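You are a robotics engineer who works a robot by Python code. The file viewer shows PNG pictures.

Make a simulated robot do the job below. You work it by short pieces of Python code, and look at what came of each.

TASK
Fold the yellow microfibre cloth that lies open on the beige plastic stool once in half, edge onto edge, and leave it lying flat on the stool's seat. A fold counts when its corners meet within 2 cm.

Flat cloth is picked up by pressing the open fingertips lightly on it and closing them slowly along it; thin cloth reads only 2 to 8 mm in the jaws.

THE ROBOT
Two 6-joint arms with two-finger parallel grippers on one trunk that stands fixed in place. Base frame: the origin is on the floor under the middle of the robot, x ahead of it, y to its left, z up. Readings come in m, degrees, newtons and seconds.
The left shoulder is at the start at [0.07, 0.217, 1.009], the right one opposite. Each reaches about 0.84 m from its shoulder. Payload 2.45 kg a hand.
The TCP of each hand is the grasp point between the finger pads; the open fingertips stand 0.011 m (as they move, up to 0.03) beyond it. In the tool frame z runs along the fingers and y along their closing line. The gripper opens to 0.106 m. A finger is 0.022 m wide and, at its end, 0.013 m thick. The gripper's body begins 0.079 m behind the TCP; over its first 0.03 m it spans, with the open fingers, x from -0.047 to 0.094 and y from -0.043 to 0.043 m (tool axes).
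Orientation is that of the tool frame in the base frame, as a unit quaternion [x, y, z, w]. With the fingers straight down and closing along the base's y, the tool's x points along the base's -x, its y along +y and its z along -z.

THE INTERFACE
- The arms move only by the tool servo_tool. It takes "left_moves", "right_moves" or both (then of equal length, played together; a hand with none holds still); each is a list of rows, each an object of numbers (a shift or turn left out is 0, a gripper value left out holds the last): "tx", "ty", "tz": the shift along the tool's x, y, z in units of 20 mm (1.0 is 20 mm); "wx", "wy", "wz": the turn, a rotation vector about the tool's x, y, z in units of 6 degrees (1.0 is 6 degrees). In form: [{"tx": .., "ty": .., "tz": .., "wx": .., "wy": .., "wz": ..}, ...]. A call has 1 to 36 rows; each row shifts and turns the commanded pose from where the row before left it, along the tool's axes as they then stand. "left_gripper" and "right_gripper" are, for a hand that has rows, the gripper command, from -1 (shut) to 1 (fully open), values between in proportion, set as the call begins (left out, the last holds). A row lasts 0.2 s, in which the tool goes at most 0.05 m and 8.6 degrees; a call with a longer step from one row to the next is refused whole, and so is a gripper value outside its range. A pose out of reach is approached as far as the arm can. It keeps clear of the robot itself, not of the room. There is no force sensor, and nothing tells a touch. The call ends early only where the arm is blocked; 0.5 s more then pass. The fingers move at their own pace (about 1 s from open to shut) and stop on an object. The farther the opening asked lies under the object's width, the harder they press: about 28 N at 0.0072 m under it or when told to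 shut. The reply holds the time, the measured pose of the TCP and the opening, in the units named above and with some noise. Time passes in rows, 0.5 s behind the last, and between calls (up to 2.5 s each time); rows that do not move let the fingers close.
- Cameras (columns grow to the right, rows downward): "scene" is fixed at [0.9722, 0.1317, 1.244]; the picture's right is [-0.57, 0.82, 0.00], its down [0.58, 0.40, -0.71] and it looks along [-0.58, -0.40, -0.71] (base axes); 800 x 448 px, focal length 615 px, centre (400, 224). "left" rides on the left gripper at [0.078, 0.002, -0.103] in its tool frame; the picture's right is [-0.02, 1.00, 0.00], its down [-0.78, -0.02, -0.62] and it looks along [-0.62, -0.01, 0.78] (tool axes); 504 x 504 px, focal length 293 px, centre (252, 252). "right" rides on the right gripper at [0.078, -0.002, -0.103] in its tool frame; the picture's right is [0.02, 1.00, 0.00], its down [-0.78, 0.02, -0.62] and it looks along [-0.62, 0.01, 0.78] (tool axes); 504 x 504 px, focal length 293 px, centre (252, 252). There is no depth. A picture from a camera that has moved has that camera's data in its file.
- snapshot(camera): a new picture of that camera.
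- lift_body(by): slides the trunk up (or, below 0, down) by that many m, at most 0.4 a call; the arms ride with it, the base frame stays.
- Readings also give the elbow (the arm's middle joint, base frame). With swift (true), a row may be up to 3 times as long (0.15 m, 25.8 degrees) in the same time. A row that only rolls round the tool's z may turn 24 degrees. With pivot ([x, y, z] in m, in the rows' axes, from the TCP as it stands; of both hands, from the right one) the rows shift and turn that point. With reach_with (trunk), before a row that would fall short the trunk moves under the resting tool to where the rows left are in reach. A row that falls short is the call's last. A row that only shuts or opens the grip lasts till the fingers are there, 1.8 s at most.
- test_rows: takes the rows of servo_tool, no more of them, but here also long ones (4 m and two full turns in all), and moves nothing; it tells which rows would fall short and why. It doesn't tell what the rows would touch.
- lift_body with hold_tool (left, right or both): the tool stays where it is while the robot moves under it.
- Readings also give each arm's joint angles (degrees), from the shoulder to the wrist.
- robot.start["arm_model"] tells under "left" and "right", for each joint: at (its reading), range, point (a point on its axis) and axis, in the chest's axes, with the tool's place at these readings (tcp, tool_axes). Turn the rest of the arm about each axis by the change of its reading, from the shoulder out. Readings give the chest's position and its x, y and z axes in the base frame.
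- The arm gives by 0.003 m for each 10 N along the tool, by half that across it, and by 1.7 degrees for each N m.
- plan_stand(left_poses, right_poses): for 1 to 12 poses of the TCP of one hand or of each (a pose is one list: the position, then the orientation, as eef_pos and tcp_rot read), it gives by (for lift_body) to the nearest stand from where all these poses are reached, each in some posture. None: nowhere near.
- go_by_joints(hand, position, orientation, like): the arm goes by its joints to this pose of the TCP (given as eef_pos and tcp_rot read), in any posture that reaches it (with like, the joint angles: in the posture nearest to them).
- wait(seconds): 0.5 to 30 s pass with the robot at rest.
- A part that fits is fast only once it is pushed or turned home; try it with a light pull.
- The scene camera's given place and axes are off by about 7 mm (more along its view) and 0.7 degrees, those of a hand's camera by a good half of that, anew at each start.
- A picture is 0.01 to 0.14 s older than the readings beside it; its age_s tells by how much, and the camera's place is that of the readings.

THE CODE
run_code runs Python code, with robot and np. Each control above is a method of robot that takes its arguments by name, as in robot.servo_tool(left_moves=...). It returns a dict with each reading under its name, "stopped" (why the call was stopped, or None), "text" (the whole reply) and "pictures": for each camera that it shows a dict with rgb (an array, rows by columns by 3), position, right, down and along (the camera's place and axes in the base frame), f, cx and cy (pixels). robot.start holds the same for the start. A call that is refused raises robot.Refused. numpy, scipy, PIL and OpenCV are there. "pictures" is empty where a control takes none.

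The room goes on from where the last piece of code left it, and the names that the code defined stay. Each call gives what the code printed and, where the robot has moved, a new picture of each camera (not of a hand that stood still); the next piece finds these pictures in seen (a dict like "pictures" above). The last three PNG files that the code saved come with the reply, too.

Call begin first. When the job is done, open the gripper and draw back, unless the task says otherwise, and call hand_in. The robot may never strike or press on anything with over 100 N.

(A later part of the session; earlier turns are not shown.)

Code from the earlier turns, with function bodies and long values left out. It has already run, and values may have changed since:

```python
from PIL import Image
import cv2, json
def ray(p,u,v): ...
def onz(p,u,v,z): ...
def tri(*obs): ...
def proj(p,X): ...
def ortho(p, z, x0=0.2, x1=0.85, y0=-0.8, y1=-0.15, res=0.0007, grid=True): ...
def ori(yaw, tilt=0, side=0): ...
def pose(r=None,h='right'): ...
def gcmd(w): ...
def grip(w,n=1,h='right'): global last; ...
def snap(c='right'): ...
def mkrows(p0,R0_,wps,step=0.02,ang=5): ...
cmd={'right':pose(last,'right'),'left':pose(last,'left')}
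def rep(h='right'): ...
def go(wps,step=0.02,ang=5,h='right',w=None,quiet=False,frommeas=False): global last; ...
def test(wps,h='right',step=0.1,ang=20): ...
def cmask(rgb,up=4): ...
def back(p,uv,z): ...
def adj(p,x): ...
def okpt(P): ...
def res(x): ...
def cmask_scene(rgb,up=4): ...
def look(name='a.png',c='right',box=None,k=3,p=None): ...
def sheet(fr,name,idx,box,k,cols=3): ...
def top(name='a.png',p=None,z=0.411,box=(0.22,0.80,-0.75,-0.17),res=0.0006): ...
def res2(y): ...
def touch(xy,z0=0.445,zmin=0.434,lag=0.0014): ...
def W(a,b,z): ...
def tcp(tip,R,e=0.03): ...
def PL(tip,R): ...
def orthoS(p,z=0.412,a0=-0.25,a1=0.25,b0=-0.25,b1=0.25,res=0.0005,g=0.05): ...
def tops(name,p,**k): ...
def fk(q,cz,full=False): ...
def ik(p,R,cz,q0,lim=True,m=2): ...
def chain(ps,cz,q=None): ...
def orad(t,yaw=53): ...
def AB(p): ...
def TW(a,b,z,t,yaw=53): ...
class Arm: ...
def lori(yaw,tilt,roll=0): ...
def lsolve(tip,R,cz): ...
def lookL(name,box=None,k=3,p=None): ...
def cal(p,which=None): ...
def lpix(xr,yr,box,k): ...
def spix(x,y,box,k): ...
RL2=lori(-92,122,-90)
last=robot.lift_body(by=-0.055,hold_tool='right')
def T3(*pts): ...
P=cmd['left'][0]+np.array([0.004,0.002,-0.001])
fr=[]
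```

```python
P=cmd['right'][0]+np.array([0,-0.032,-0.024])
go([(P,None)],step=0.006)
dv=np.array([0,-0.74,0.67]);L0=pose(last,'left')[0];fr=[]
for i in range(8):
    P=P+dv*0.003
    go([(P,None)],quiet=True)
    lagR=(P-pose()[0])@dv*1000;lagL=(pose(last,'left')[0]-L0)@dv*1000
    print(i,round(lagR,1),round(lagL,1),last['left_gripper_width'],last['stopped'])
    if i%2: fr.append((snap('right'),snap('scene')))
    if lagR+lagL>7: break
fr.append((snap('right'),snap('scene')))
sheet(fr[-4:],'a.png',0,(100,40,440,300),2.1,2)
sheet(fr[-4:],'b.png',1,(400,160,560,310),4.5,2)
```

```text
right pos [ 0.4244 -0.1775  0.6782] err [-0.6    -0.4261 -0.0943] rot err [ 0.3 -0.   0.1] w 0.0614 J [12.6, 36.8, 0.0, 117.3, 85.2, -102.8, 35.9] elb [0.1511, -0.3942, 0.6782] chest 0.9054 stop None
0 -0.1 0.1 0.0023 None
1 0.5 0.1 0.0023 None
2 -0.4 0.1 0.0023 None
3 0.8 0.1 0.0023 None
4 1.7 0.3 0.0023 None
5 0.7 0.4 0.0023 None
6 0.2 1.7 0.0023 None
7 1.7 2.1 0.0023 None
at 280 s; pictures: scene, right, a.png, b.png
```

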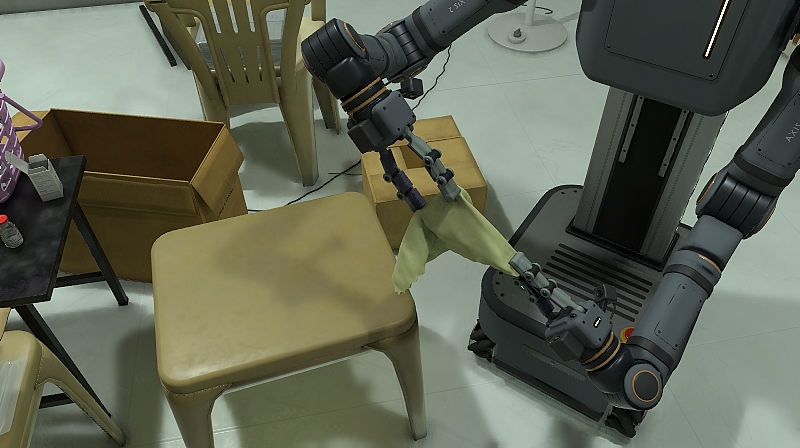

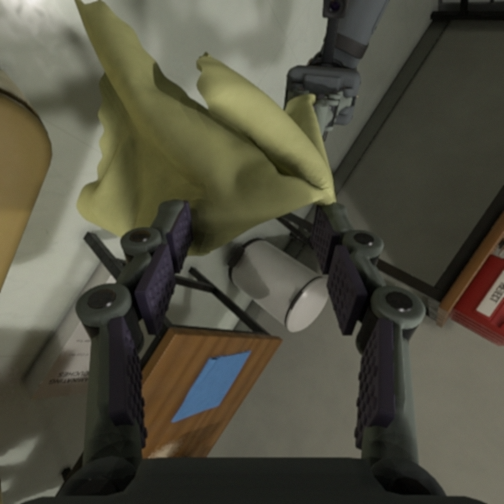

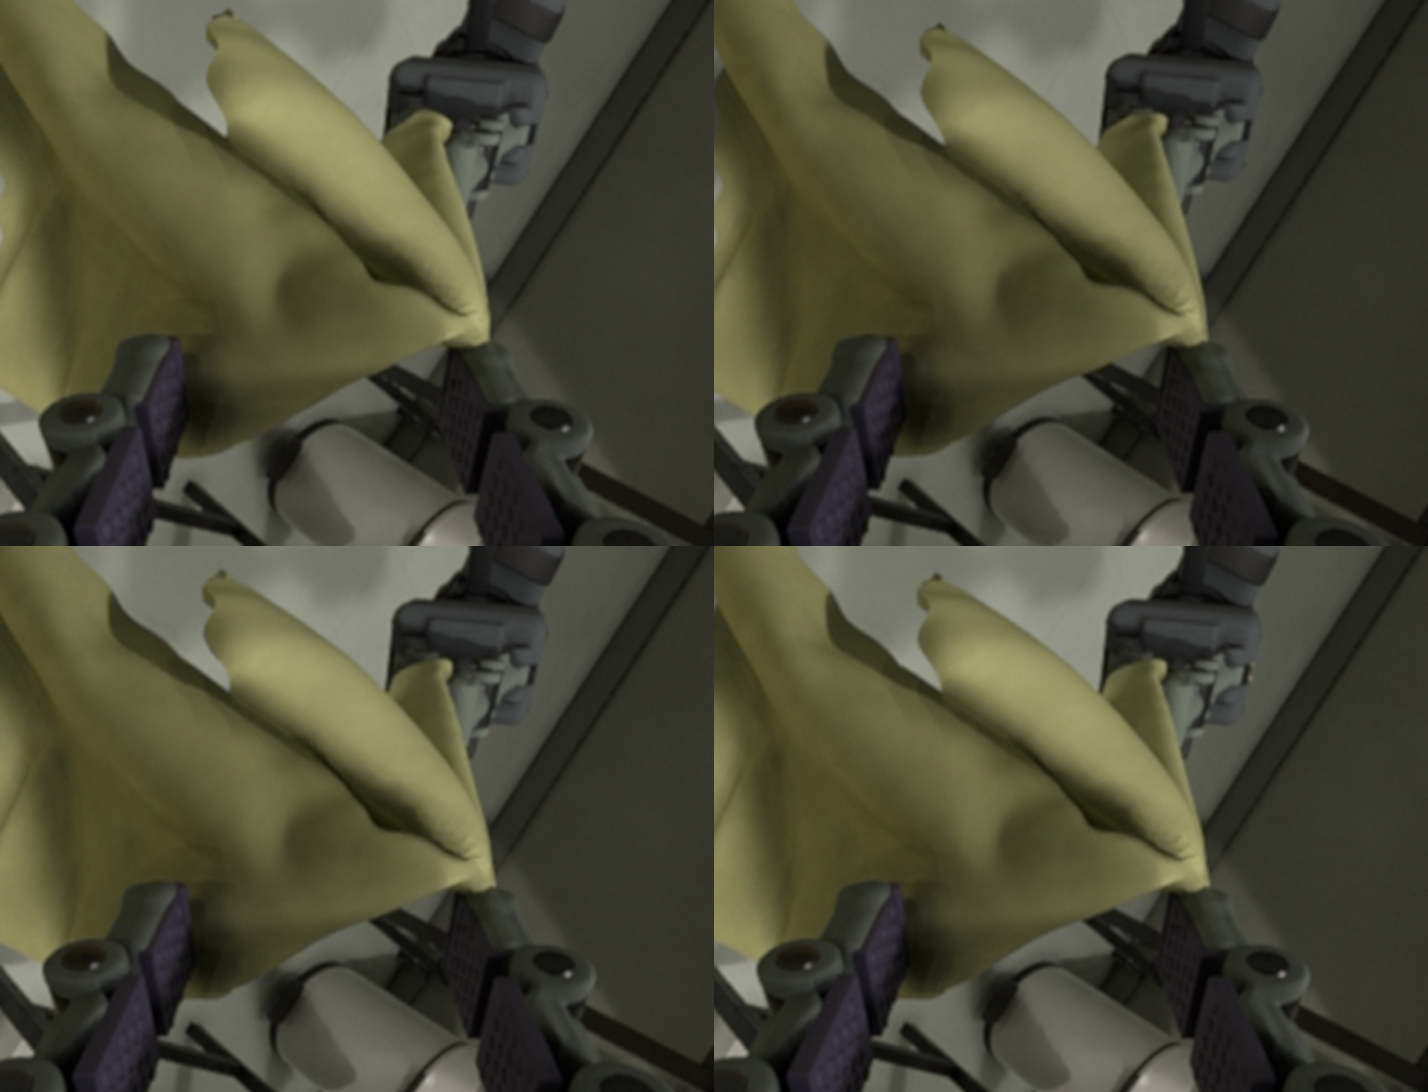

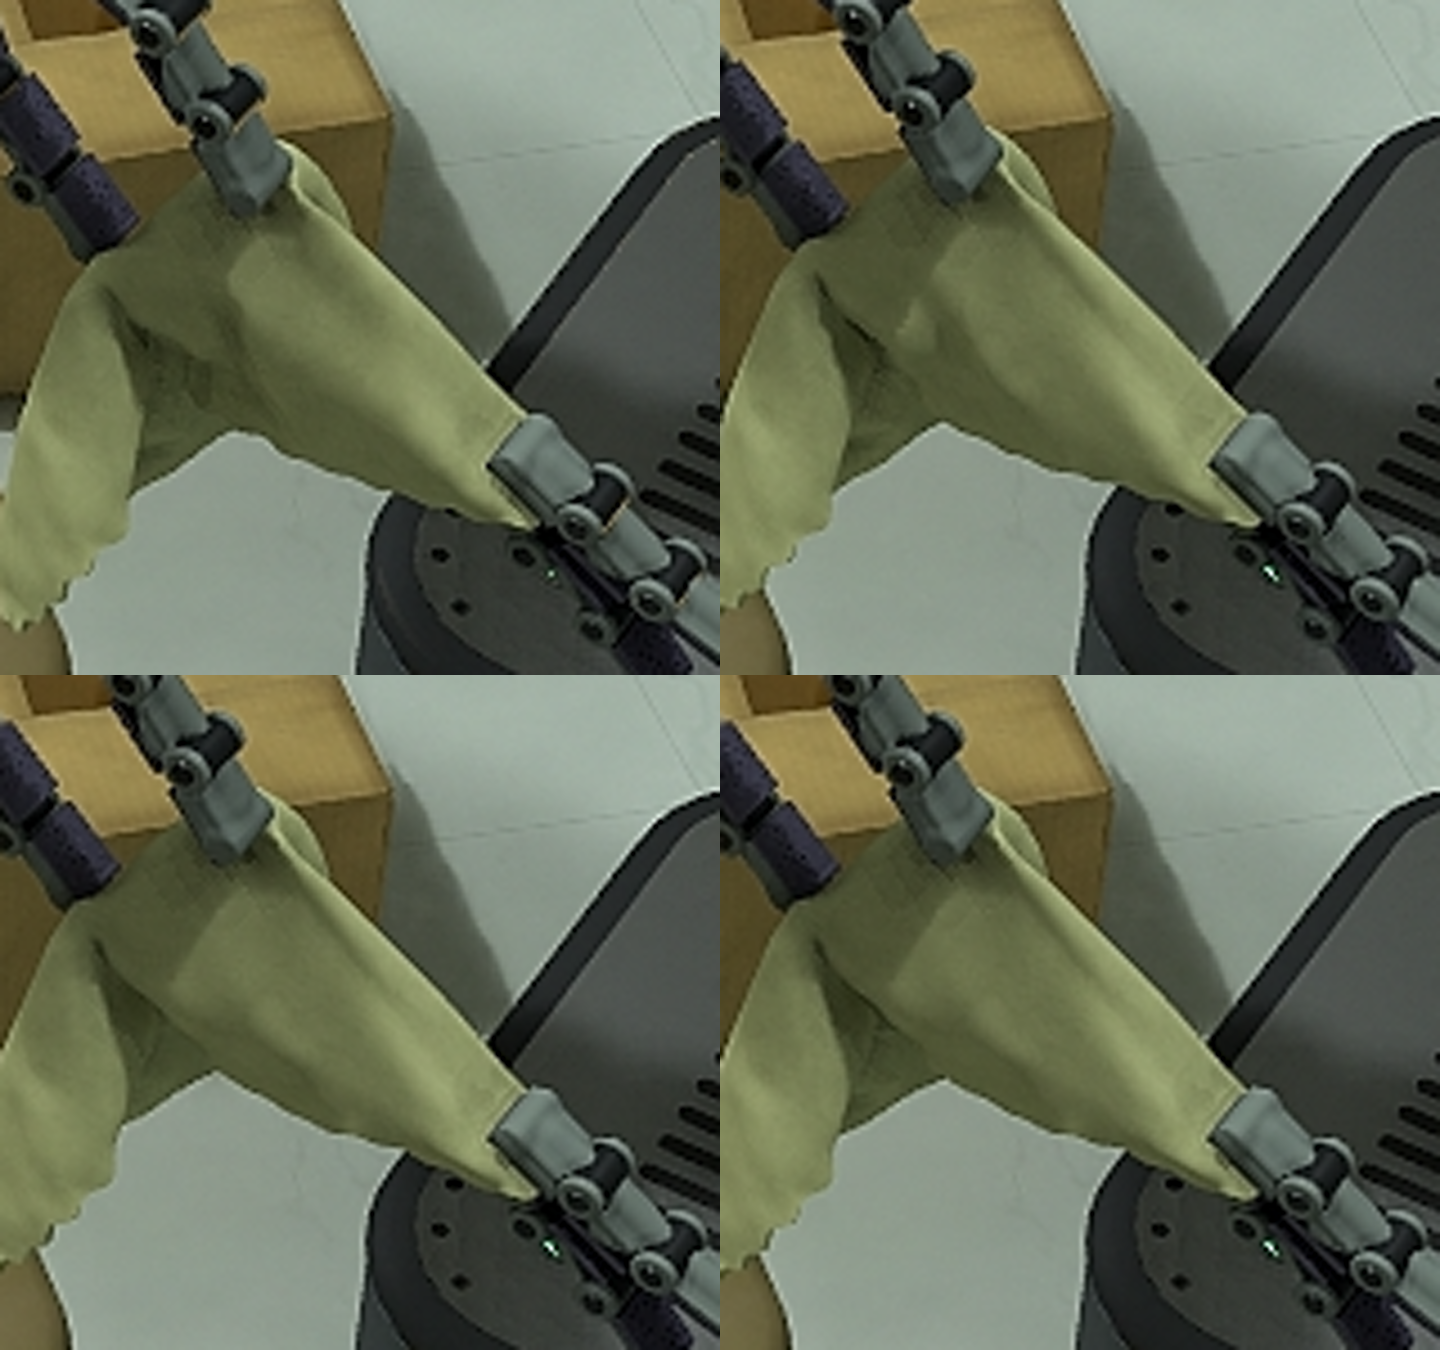

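```python
fr=[];prev=0
for i in range(8):
    P=P+dv*0.003
    go([(P,None)],quiet=True)
    lagR=(P-pose()[0])@dv*1000;lagL=(pose(last,'left')[0]-L0)@dv*1000
    print(i,round(lagR,1),round(lagL,1),last['left_gripper_width'],last['right_gripper_width'],last['stopped'])
    fr.append((snap('right'),snap('scene')))
    if lagR+lagL>10 or lagL<prev-1.5: break
    prev=max(prev,lagL)
sheet(fr[-4:],'a.png',0,(100,40,440,300),2.1,2)
sheet(fr[-4:],'b.png',1,(380,150,560,310),4,2)
```

```text
0 2.5 2.2 0.0023 0.0614 None
1 0.5 1.7 0.0023 0.0608 None
2 2.2 2.1 0.0023 0.0608 None
3 1.3 3.3 0.0023 0.0608 None
4 4.6 3.6 0.0023 0.0608 None
5 2.0 3.7 0.0023 0.0608 None
6 3.1 3.8 0.0023 0.0608 None
7 3.4 3.6 0.0023 0.0608 None
at 288 s; pictures: scene, right, a.png, b.png
```

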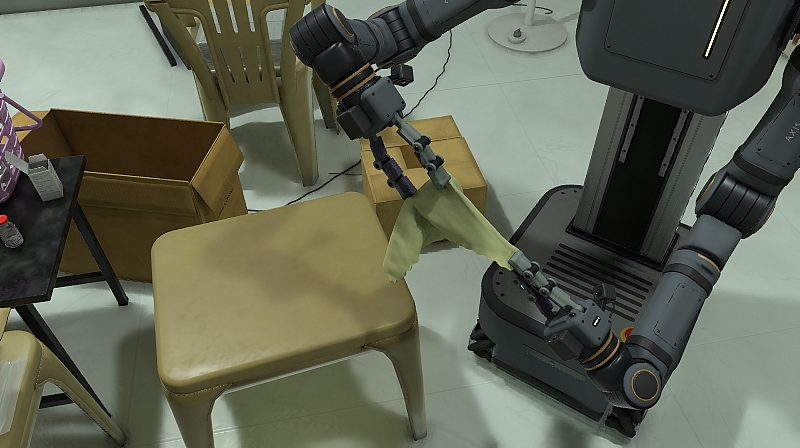

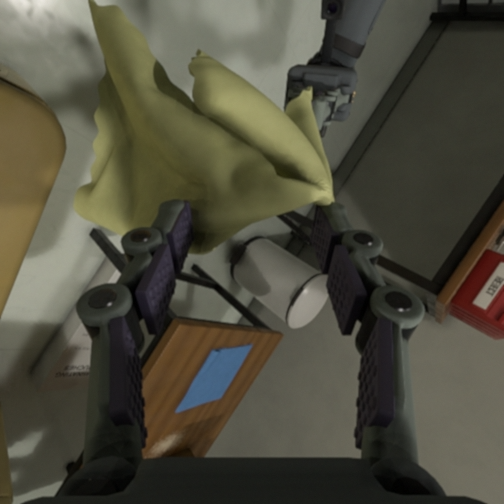

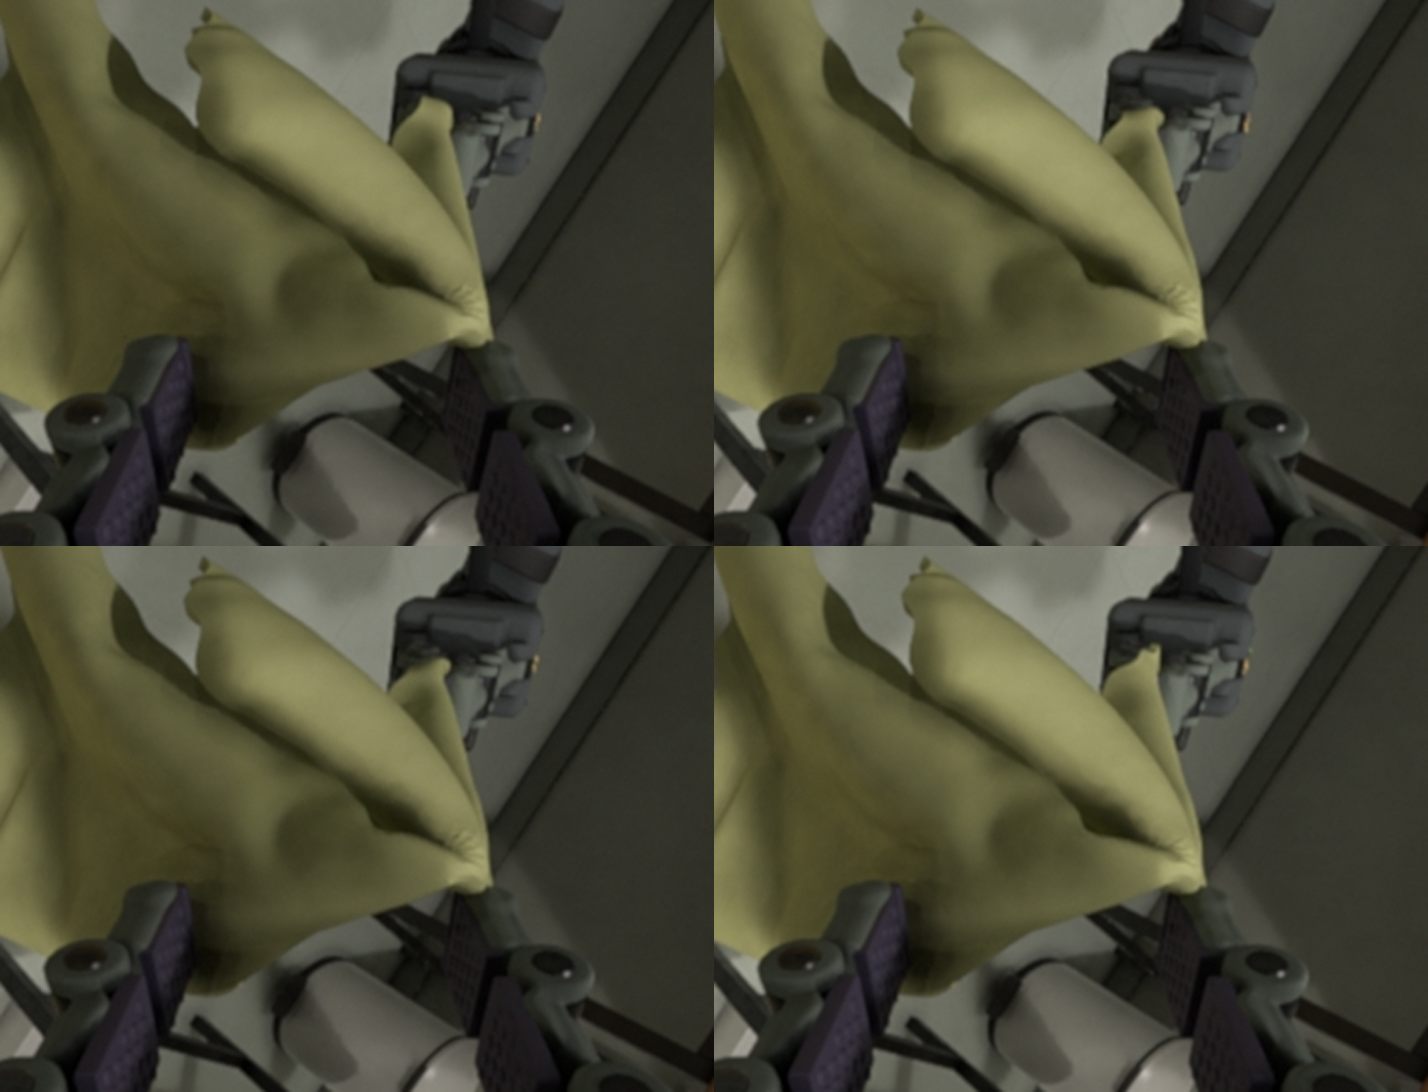

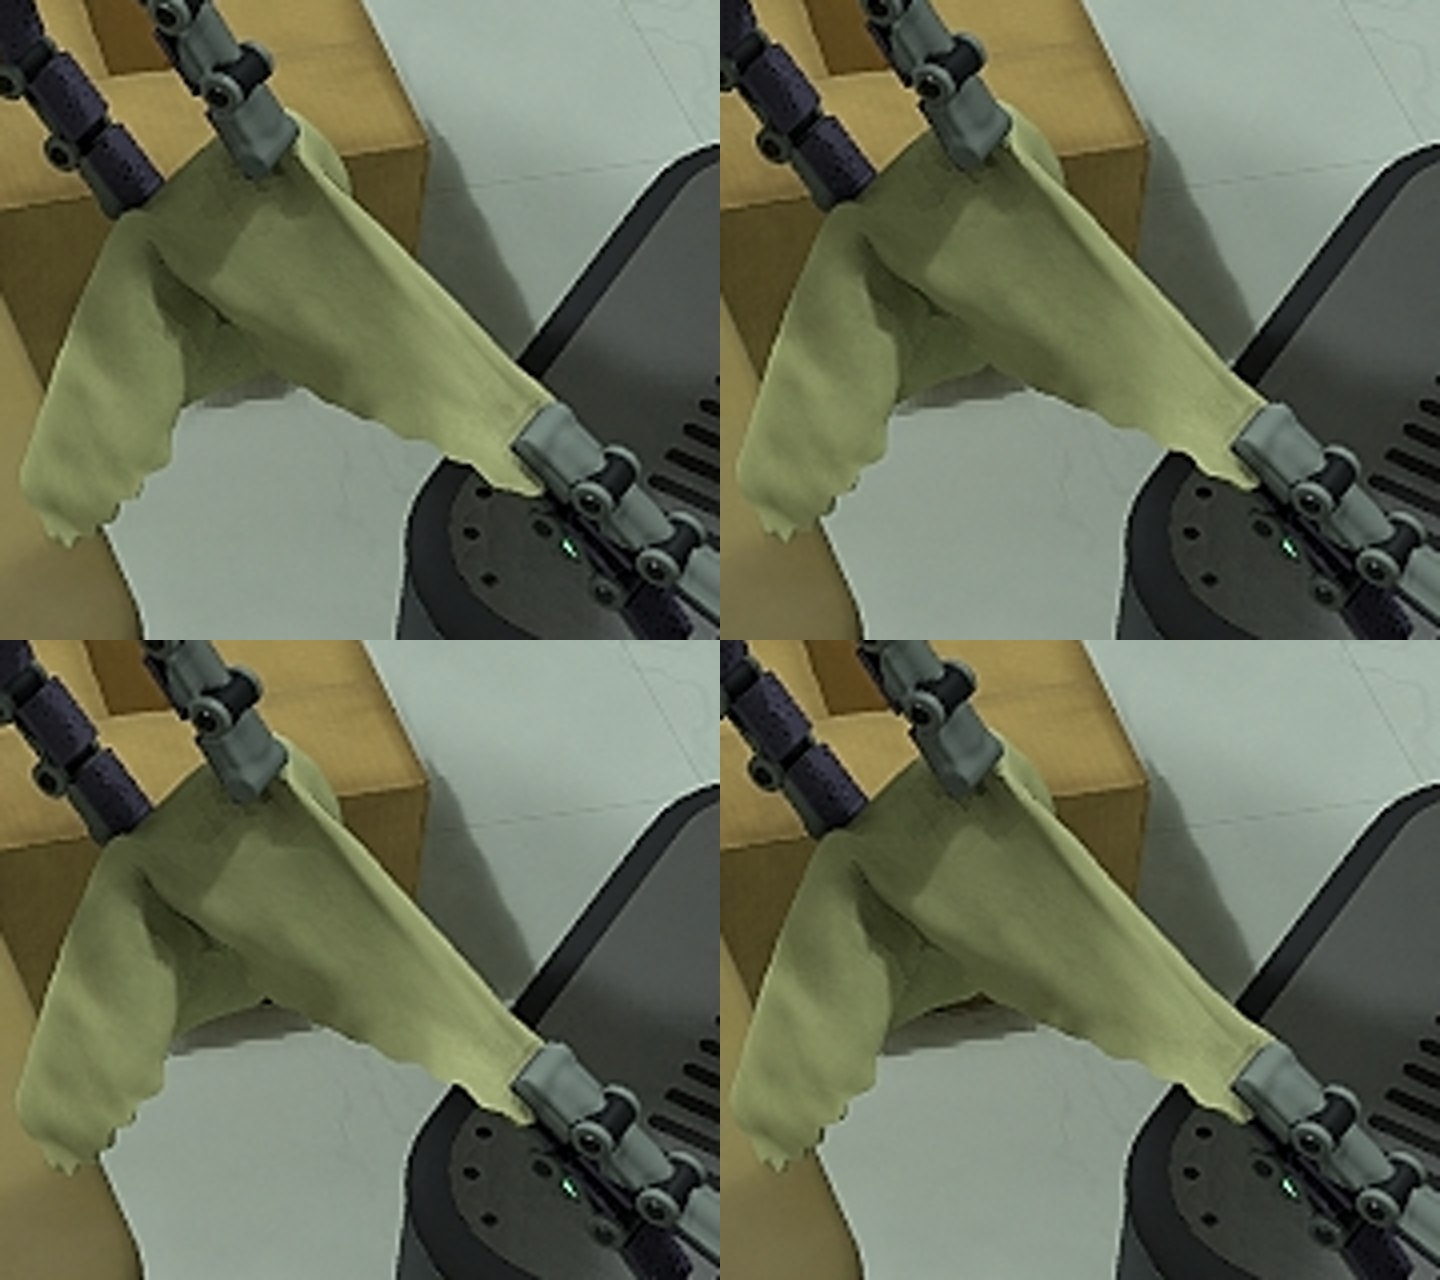

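```python
f0=(snap('right'),snap('scene'),snap('left'))
last=robot.wait(seconds=10)
lagR=(P-pose()[0])@dv*1000;lagL=(pose(last,'left')[0]-L0)@dv*1000;print(lagR,lagL)
f1=(snap('right'),snap('scene'),snap('left'))
def gam(im,g=0.7): return np.clip(255*(im/255.)**g*1.1,0,255).astype(np.uint8)
def z_(p,b,k): return gam(cv2.resize(p['rgb'][b[1]:b[3],b[0]:b[2]],None,fx=k,fy=k,interpolation=cv2.INTER_CUBIC))
Image.fromarray(np.vstack([np.hstack([z_(f[0],(145,170,225,250),9),z_(f[0],(285,165,365,245),9)]) for f in (f0,f1)])).save('a.png')
lookL('b.png',(150,30,380,260),5,p=f1[2]);
```

```text
3.137910453261787 3.744000000000029
at 298 s; pictures: scene, a.png, b.png
```

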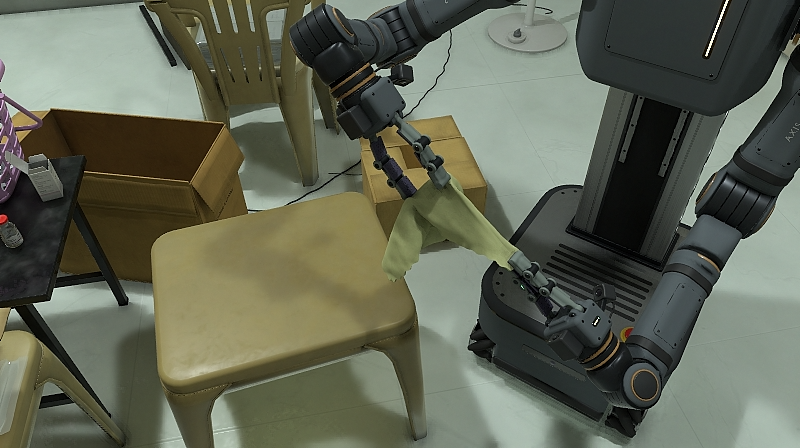

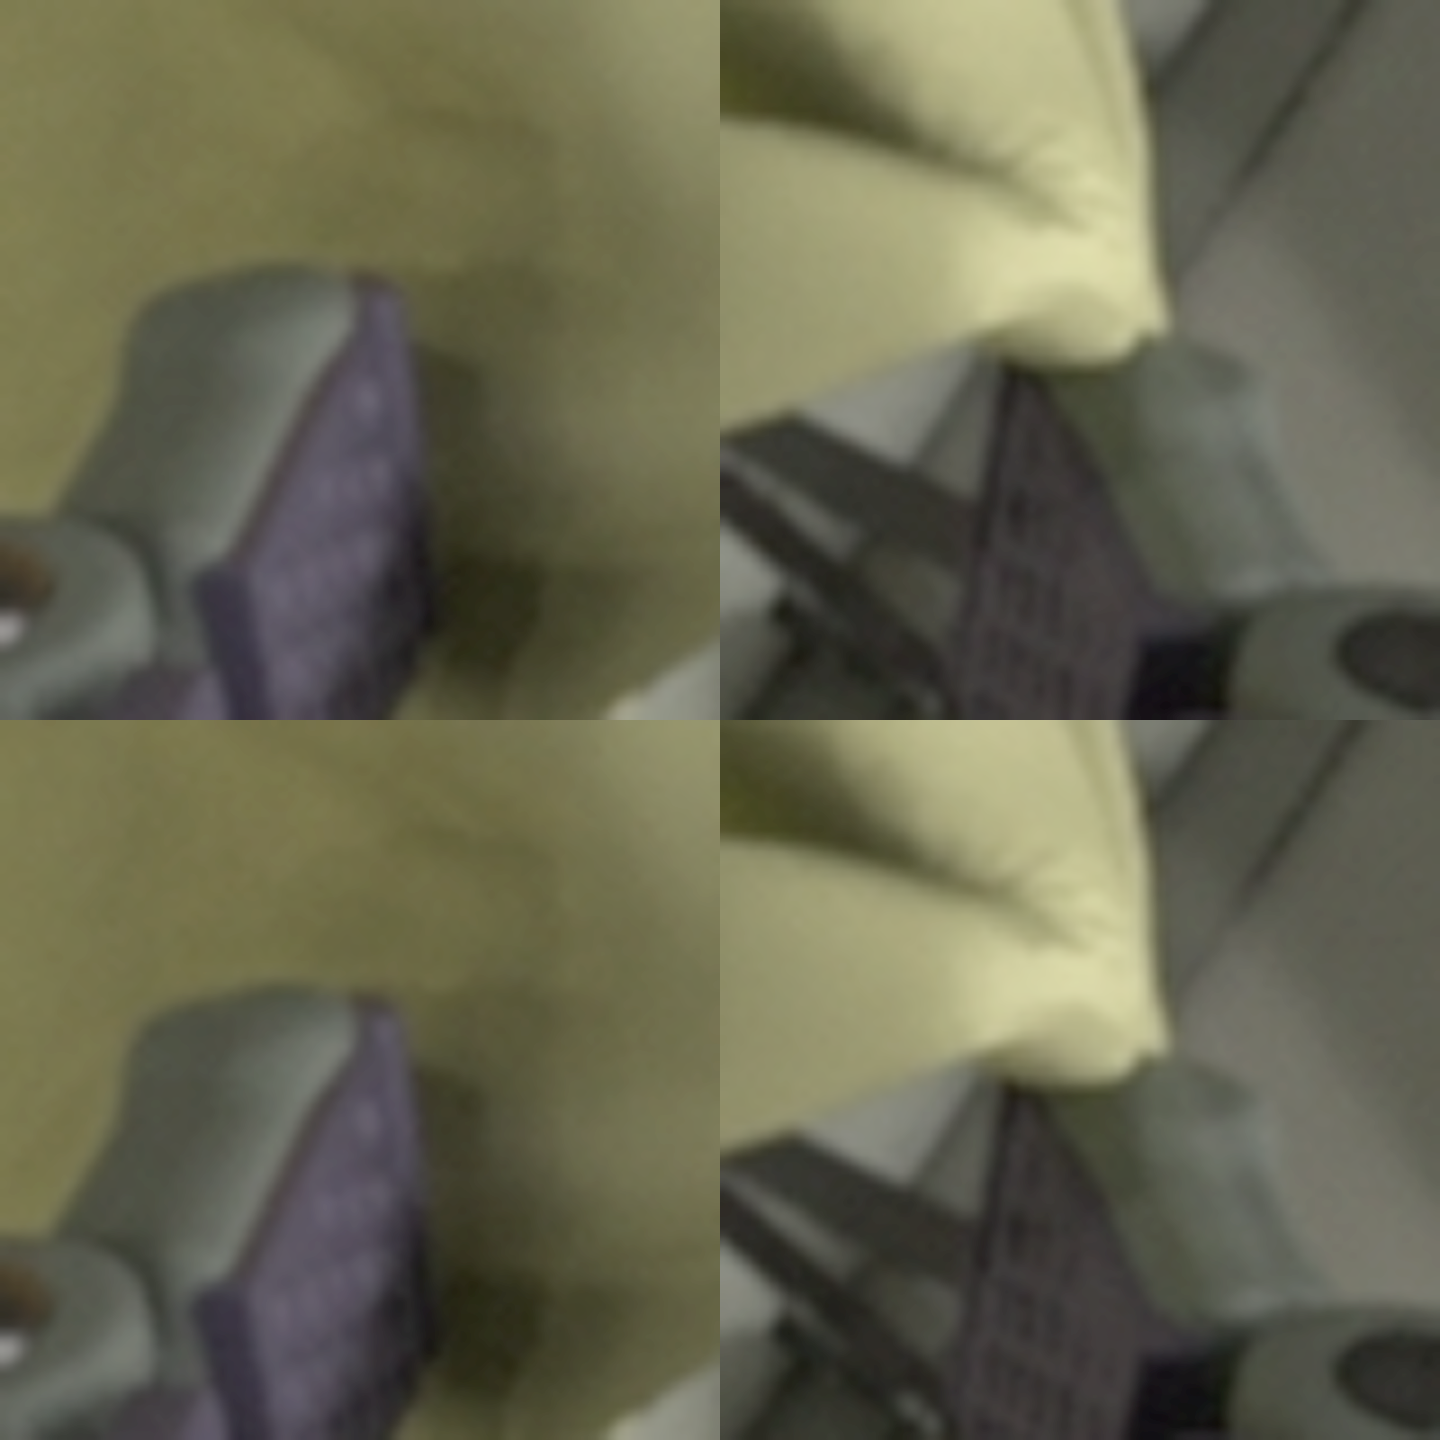

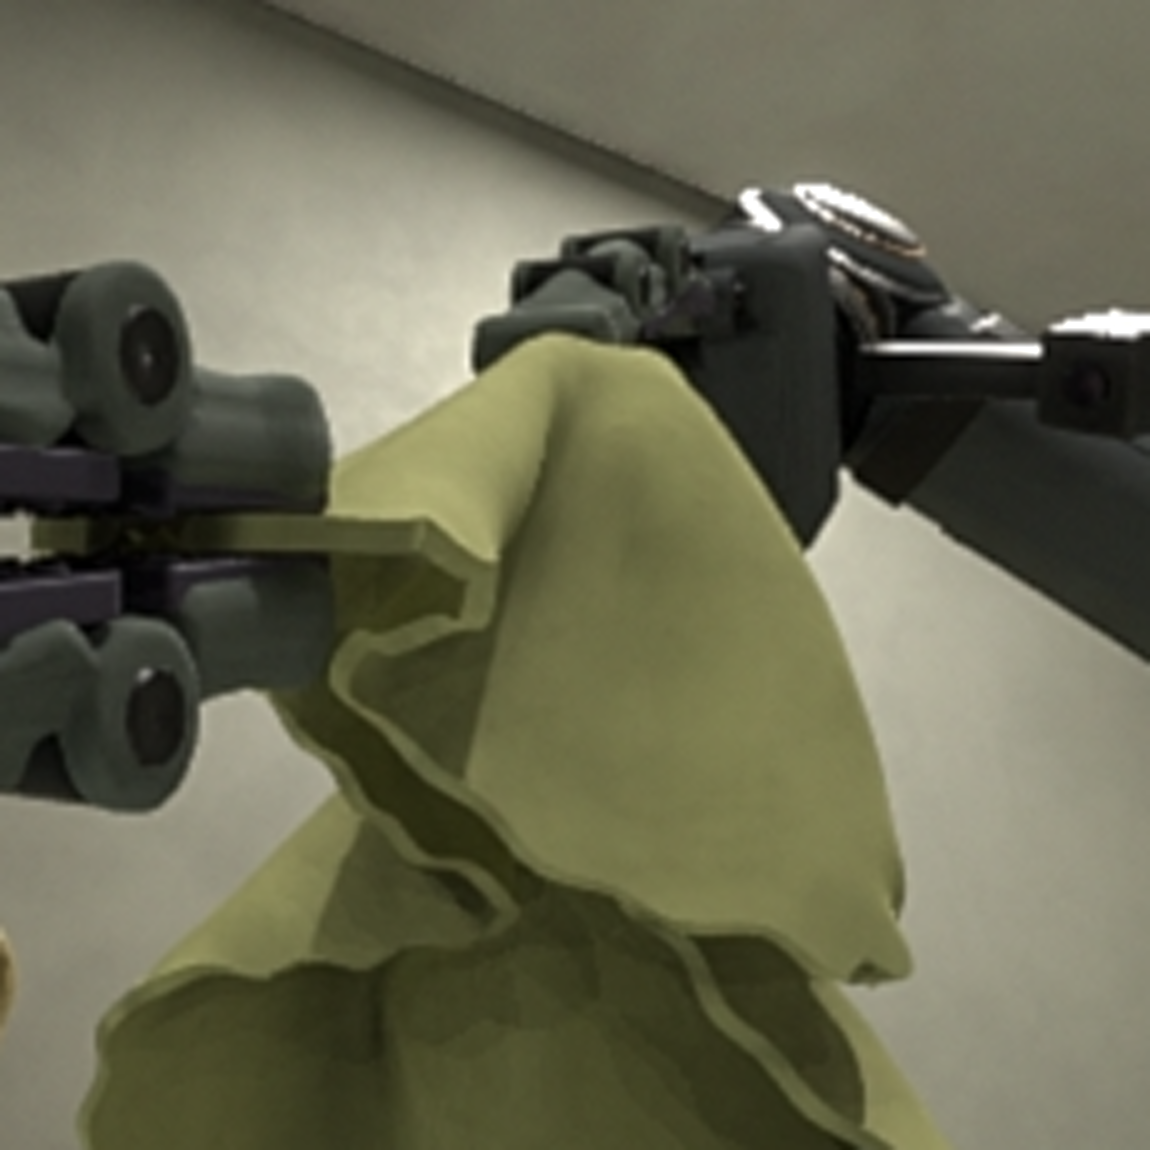

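```python
def lags():
    return ((cmd['right'][0]-pose()[0])*1000).round(1),((pose(last,'left')[0]-L0)*1000).round(1)
P=P-dv*0.012
go([(P,None)],step=0.004,quiet=True);print(lags())
fr=[]
for w in (0.085,0.106,0.06,0.03):
    grip(w,3);print(w,last['right_gripper_width'],lags());fr.append((snap('right'),snap('scene')))
sheet(fr[-4:],'a.png',0,(100,40,440,300),2.1,2)
sheet(fr[-4:],'b.png',1,(370,130,560,310),3.7,2)
```

```text
(array([0.2, 0.8, 2. ]), array([0. , 0.1, 2.3]))
0.085 0.0843 (array([ 0.6, -0.7,  3.4]), array([0.7, 0.3, 3.2]))
0.106 0.1041 (array([ 0.5, -0.9,  3.2]), array([ 0.9, -0.1,  3.5]))
0.06 0.0578 (array([0.1, 0.5, 1.1]), array([-0.5,  1. ,  2.1]))
0.03 0.0282 (array([0.3, 0.3, 0.6]), array([-0.5,  1. ,  2.1]))
at 314 s; pictures: scene, right, a.png, b.png
```

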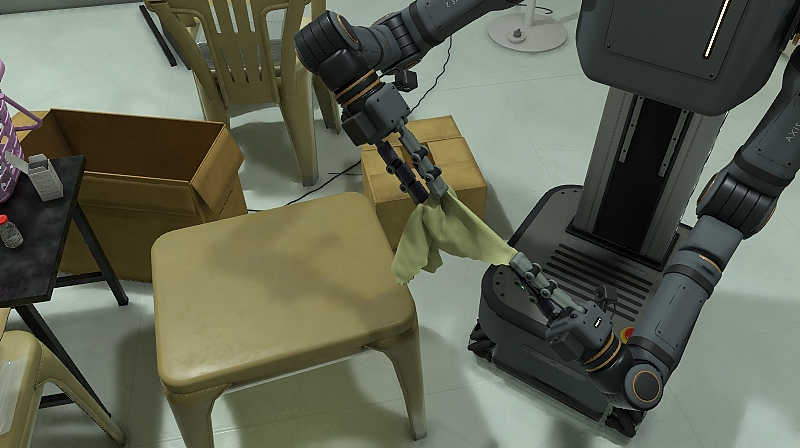

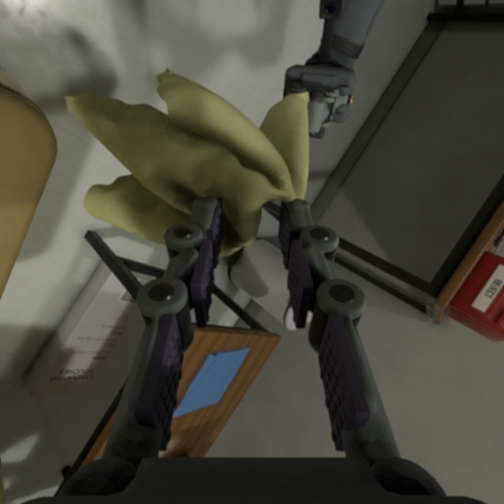

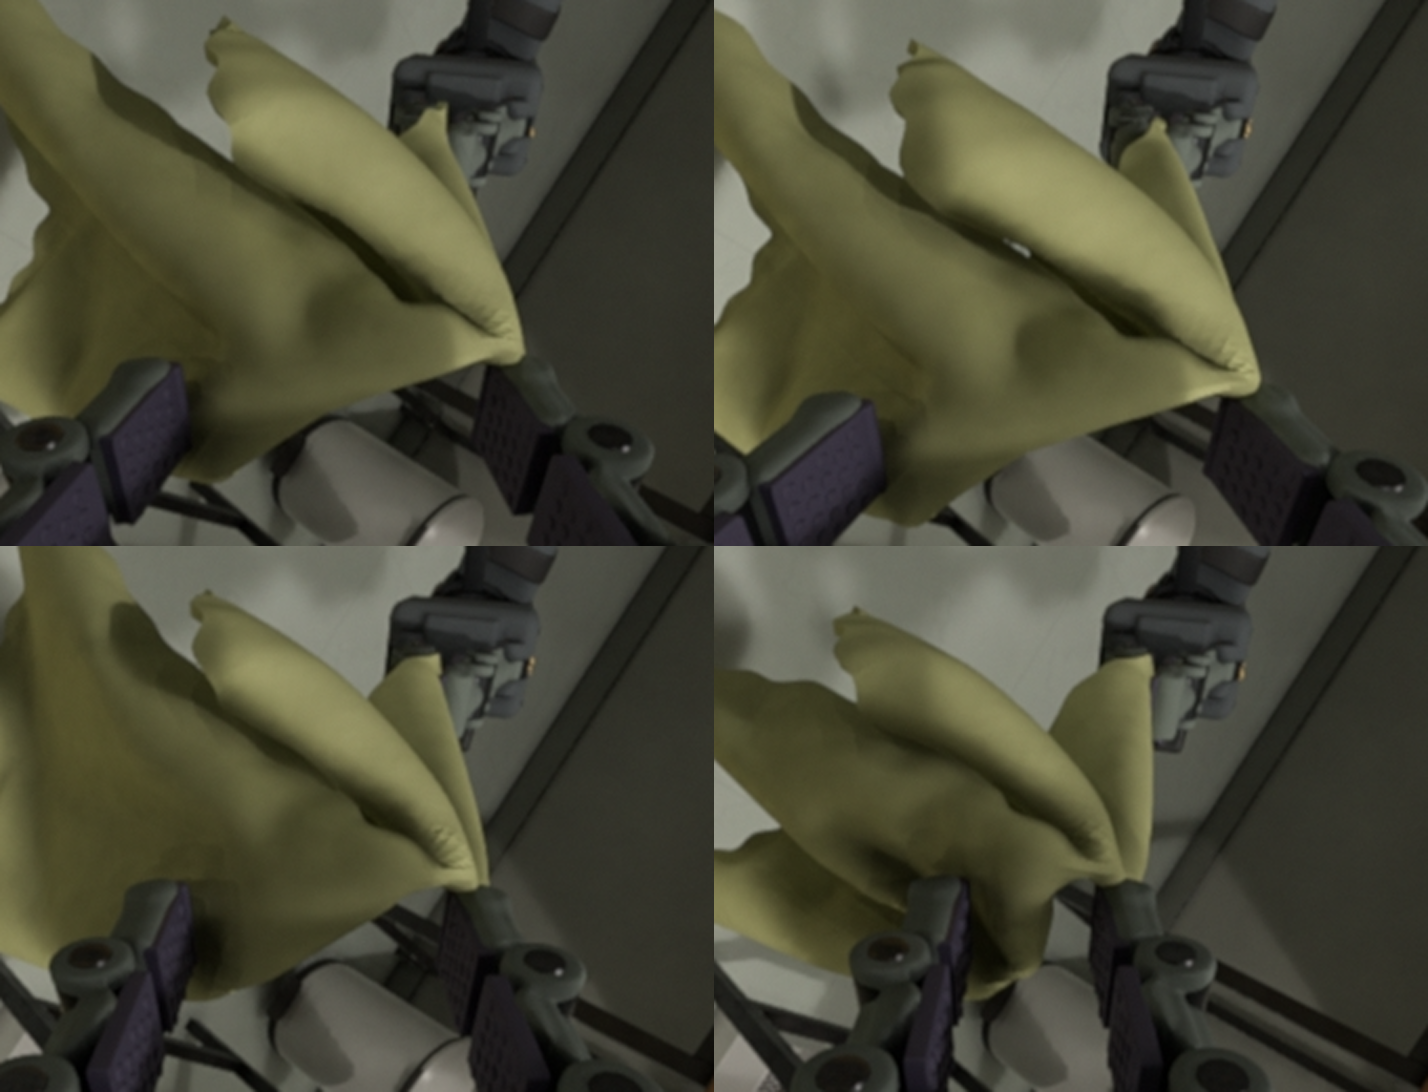

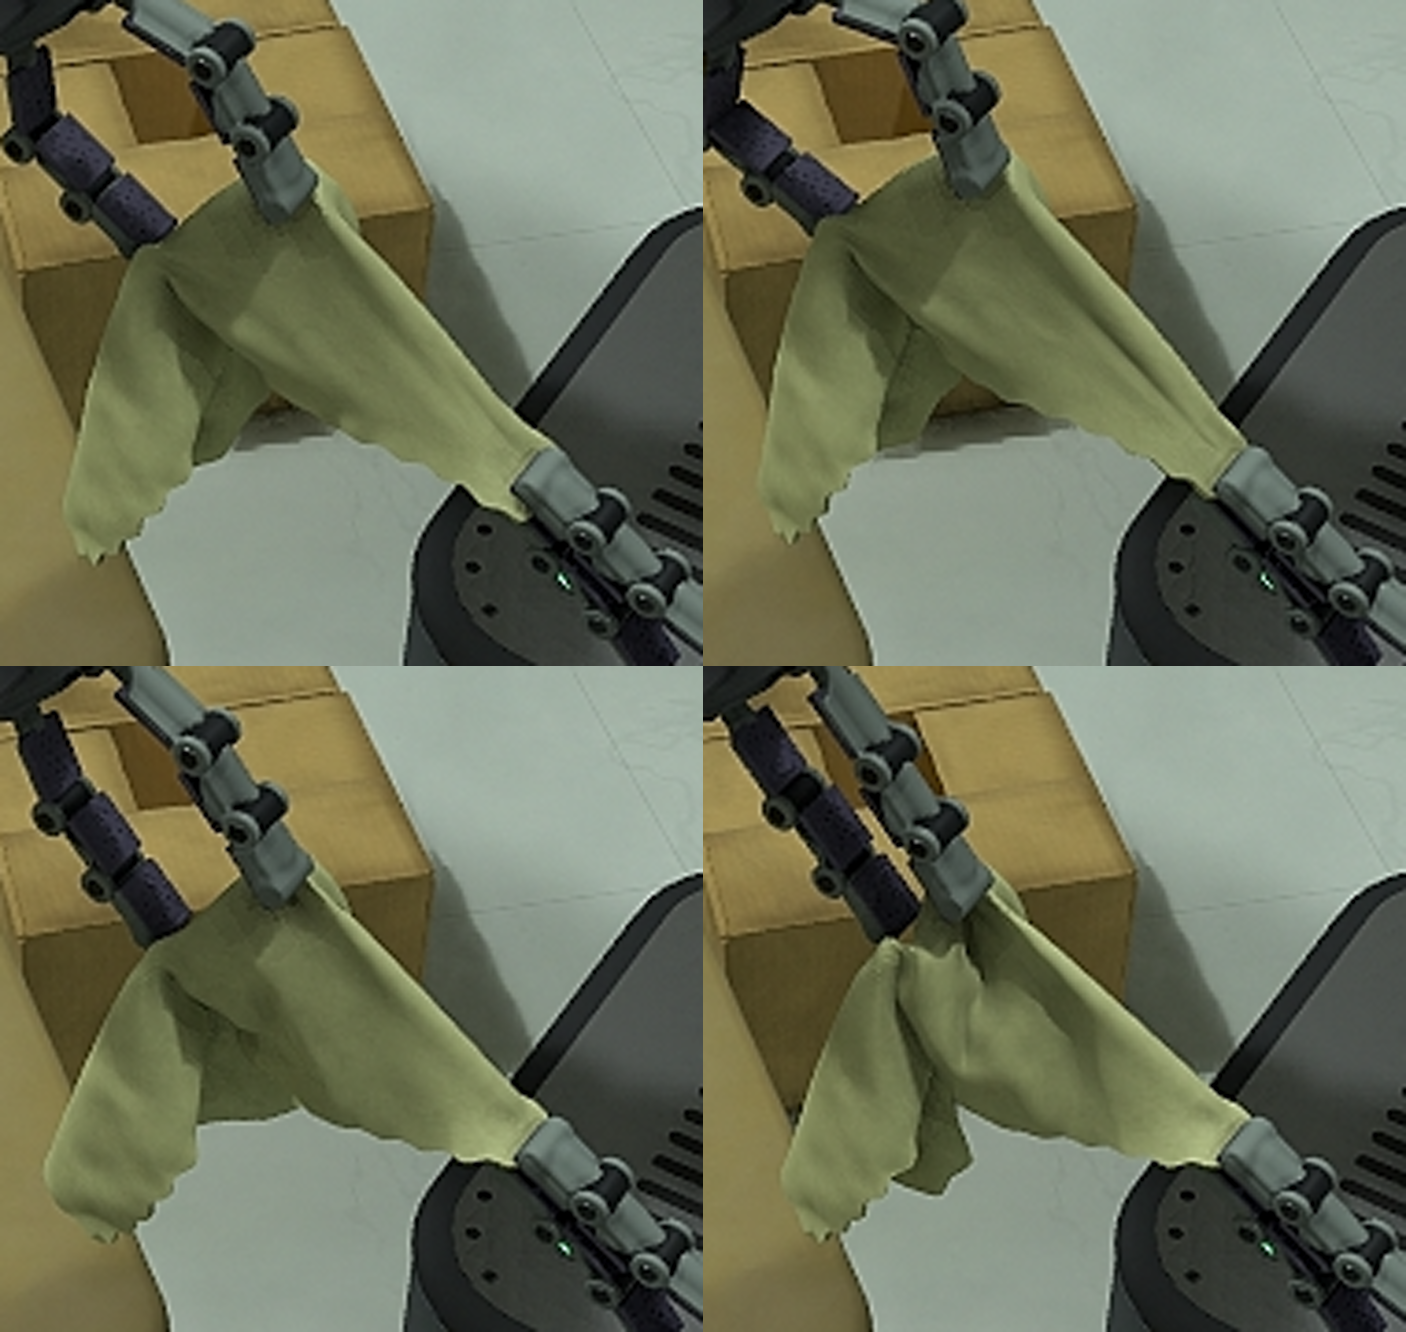

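```python
fr=[]
for w in (0.015,0.0,0.02,0.05):
    grip(w,3);print(w,last['right_gripper_width'],lags());fr.append((snap('right'),snap('scene')))
sheet(fr[-4:],'a.png',0,(140,100,380,280),3,2)
sheet(fr[-4:],'b.png',1,(370,130,560,310),3.7,2)
```

```text
0.015 0.0139 (array([0.6, 0.2, 1. ]), array([-0.5,  1. ,  2.1]))
0.0 0.0032 (array([-0.4,  0.2,  1.3]), array([-0.5,  0.9,  2.2]))
0.02 0.0205 (array([-0.5,  0.5,  1.4]), array([-0.5,  1. ,  2.1]))
0.05 0.0501 (array([-0.3,  0.4,  1.8]), array([-0.5,  1. ,  2.1]))
at 334 s; pictures: scene, right, a.png, b.png
```

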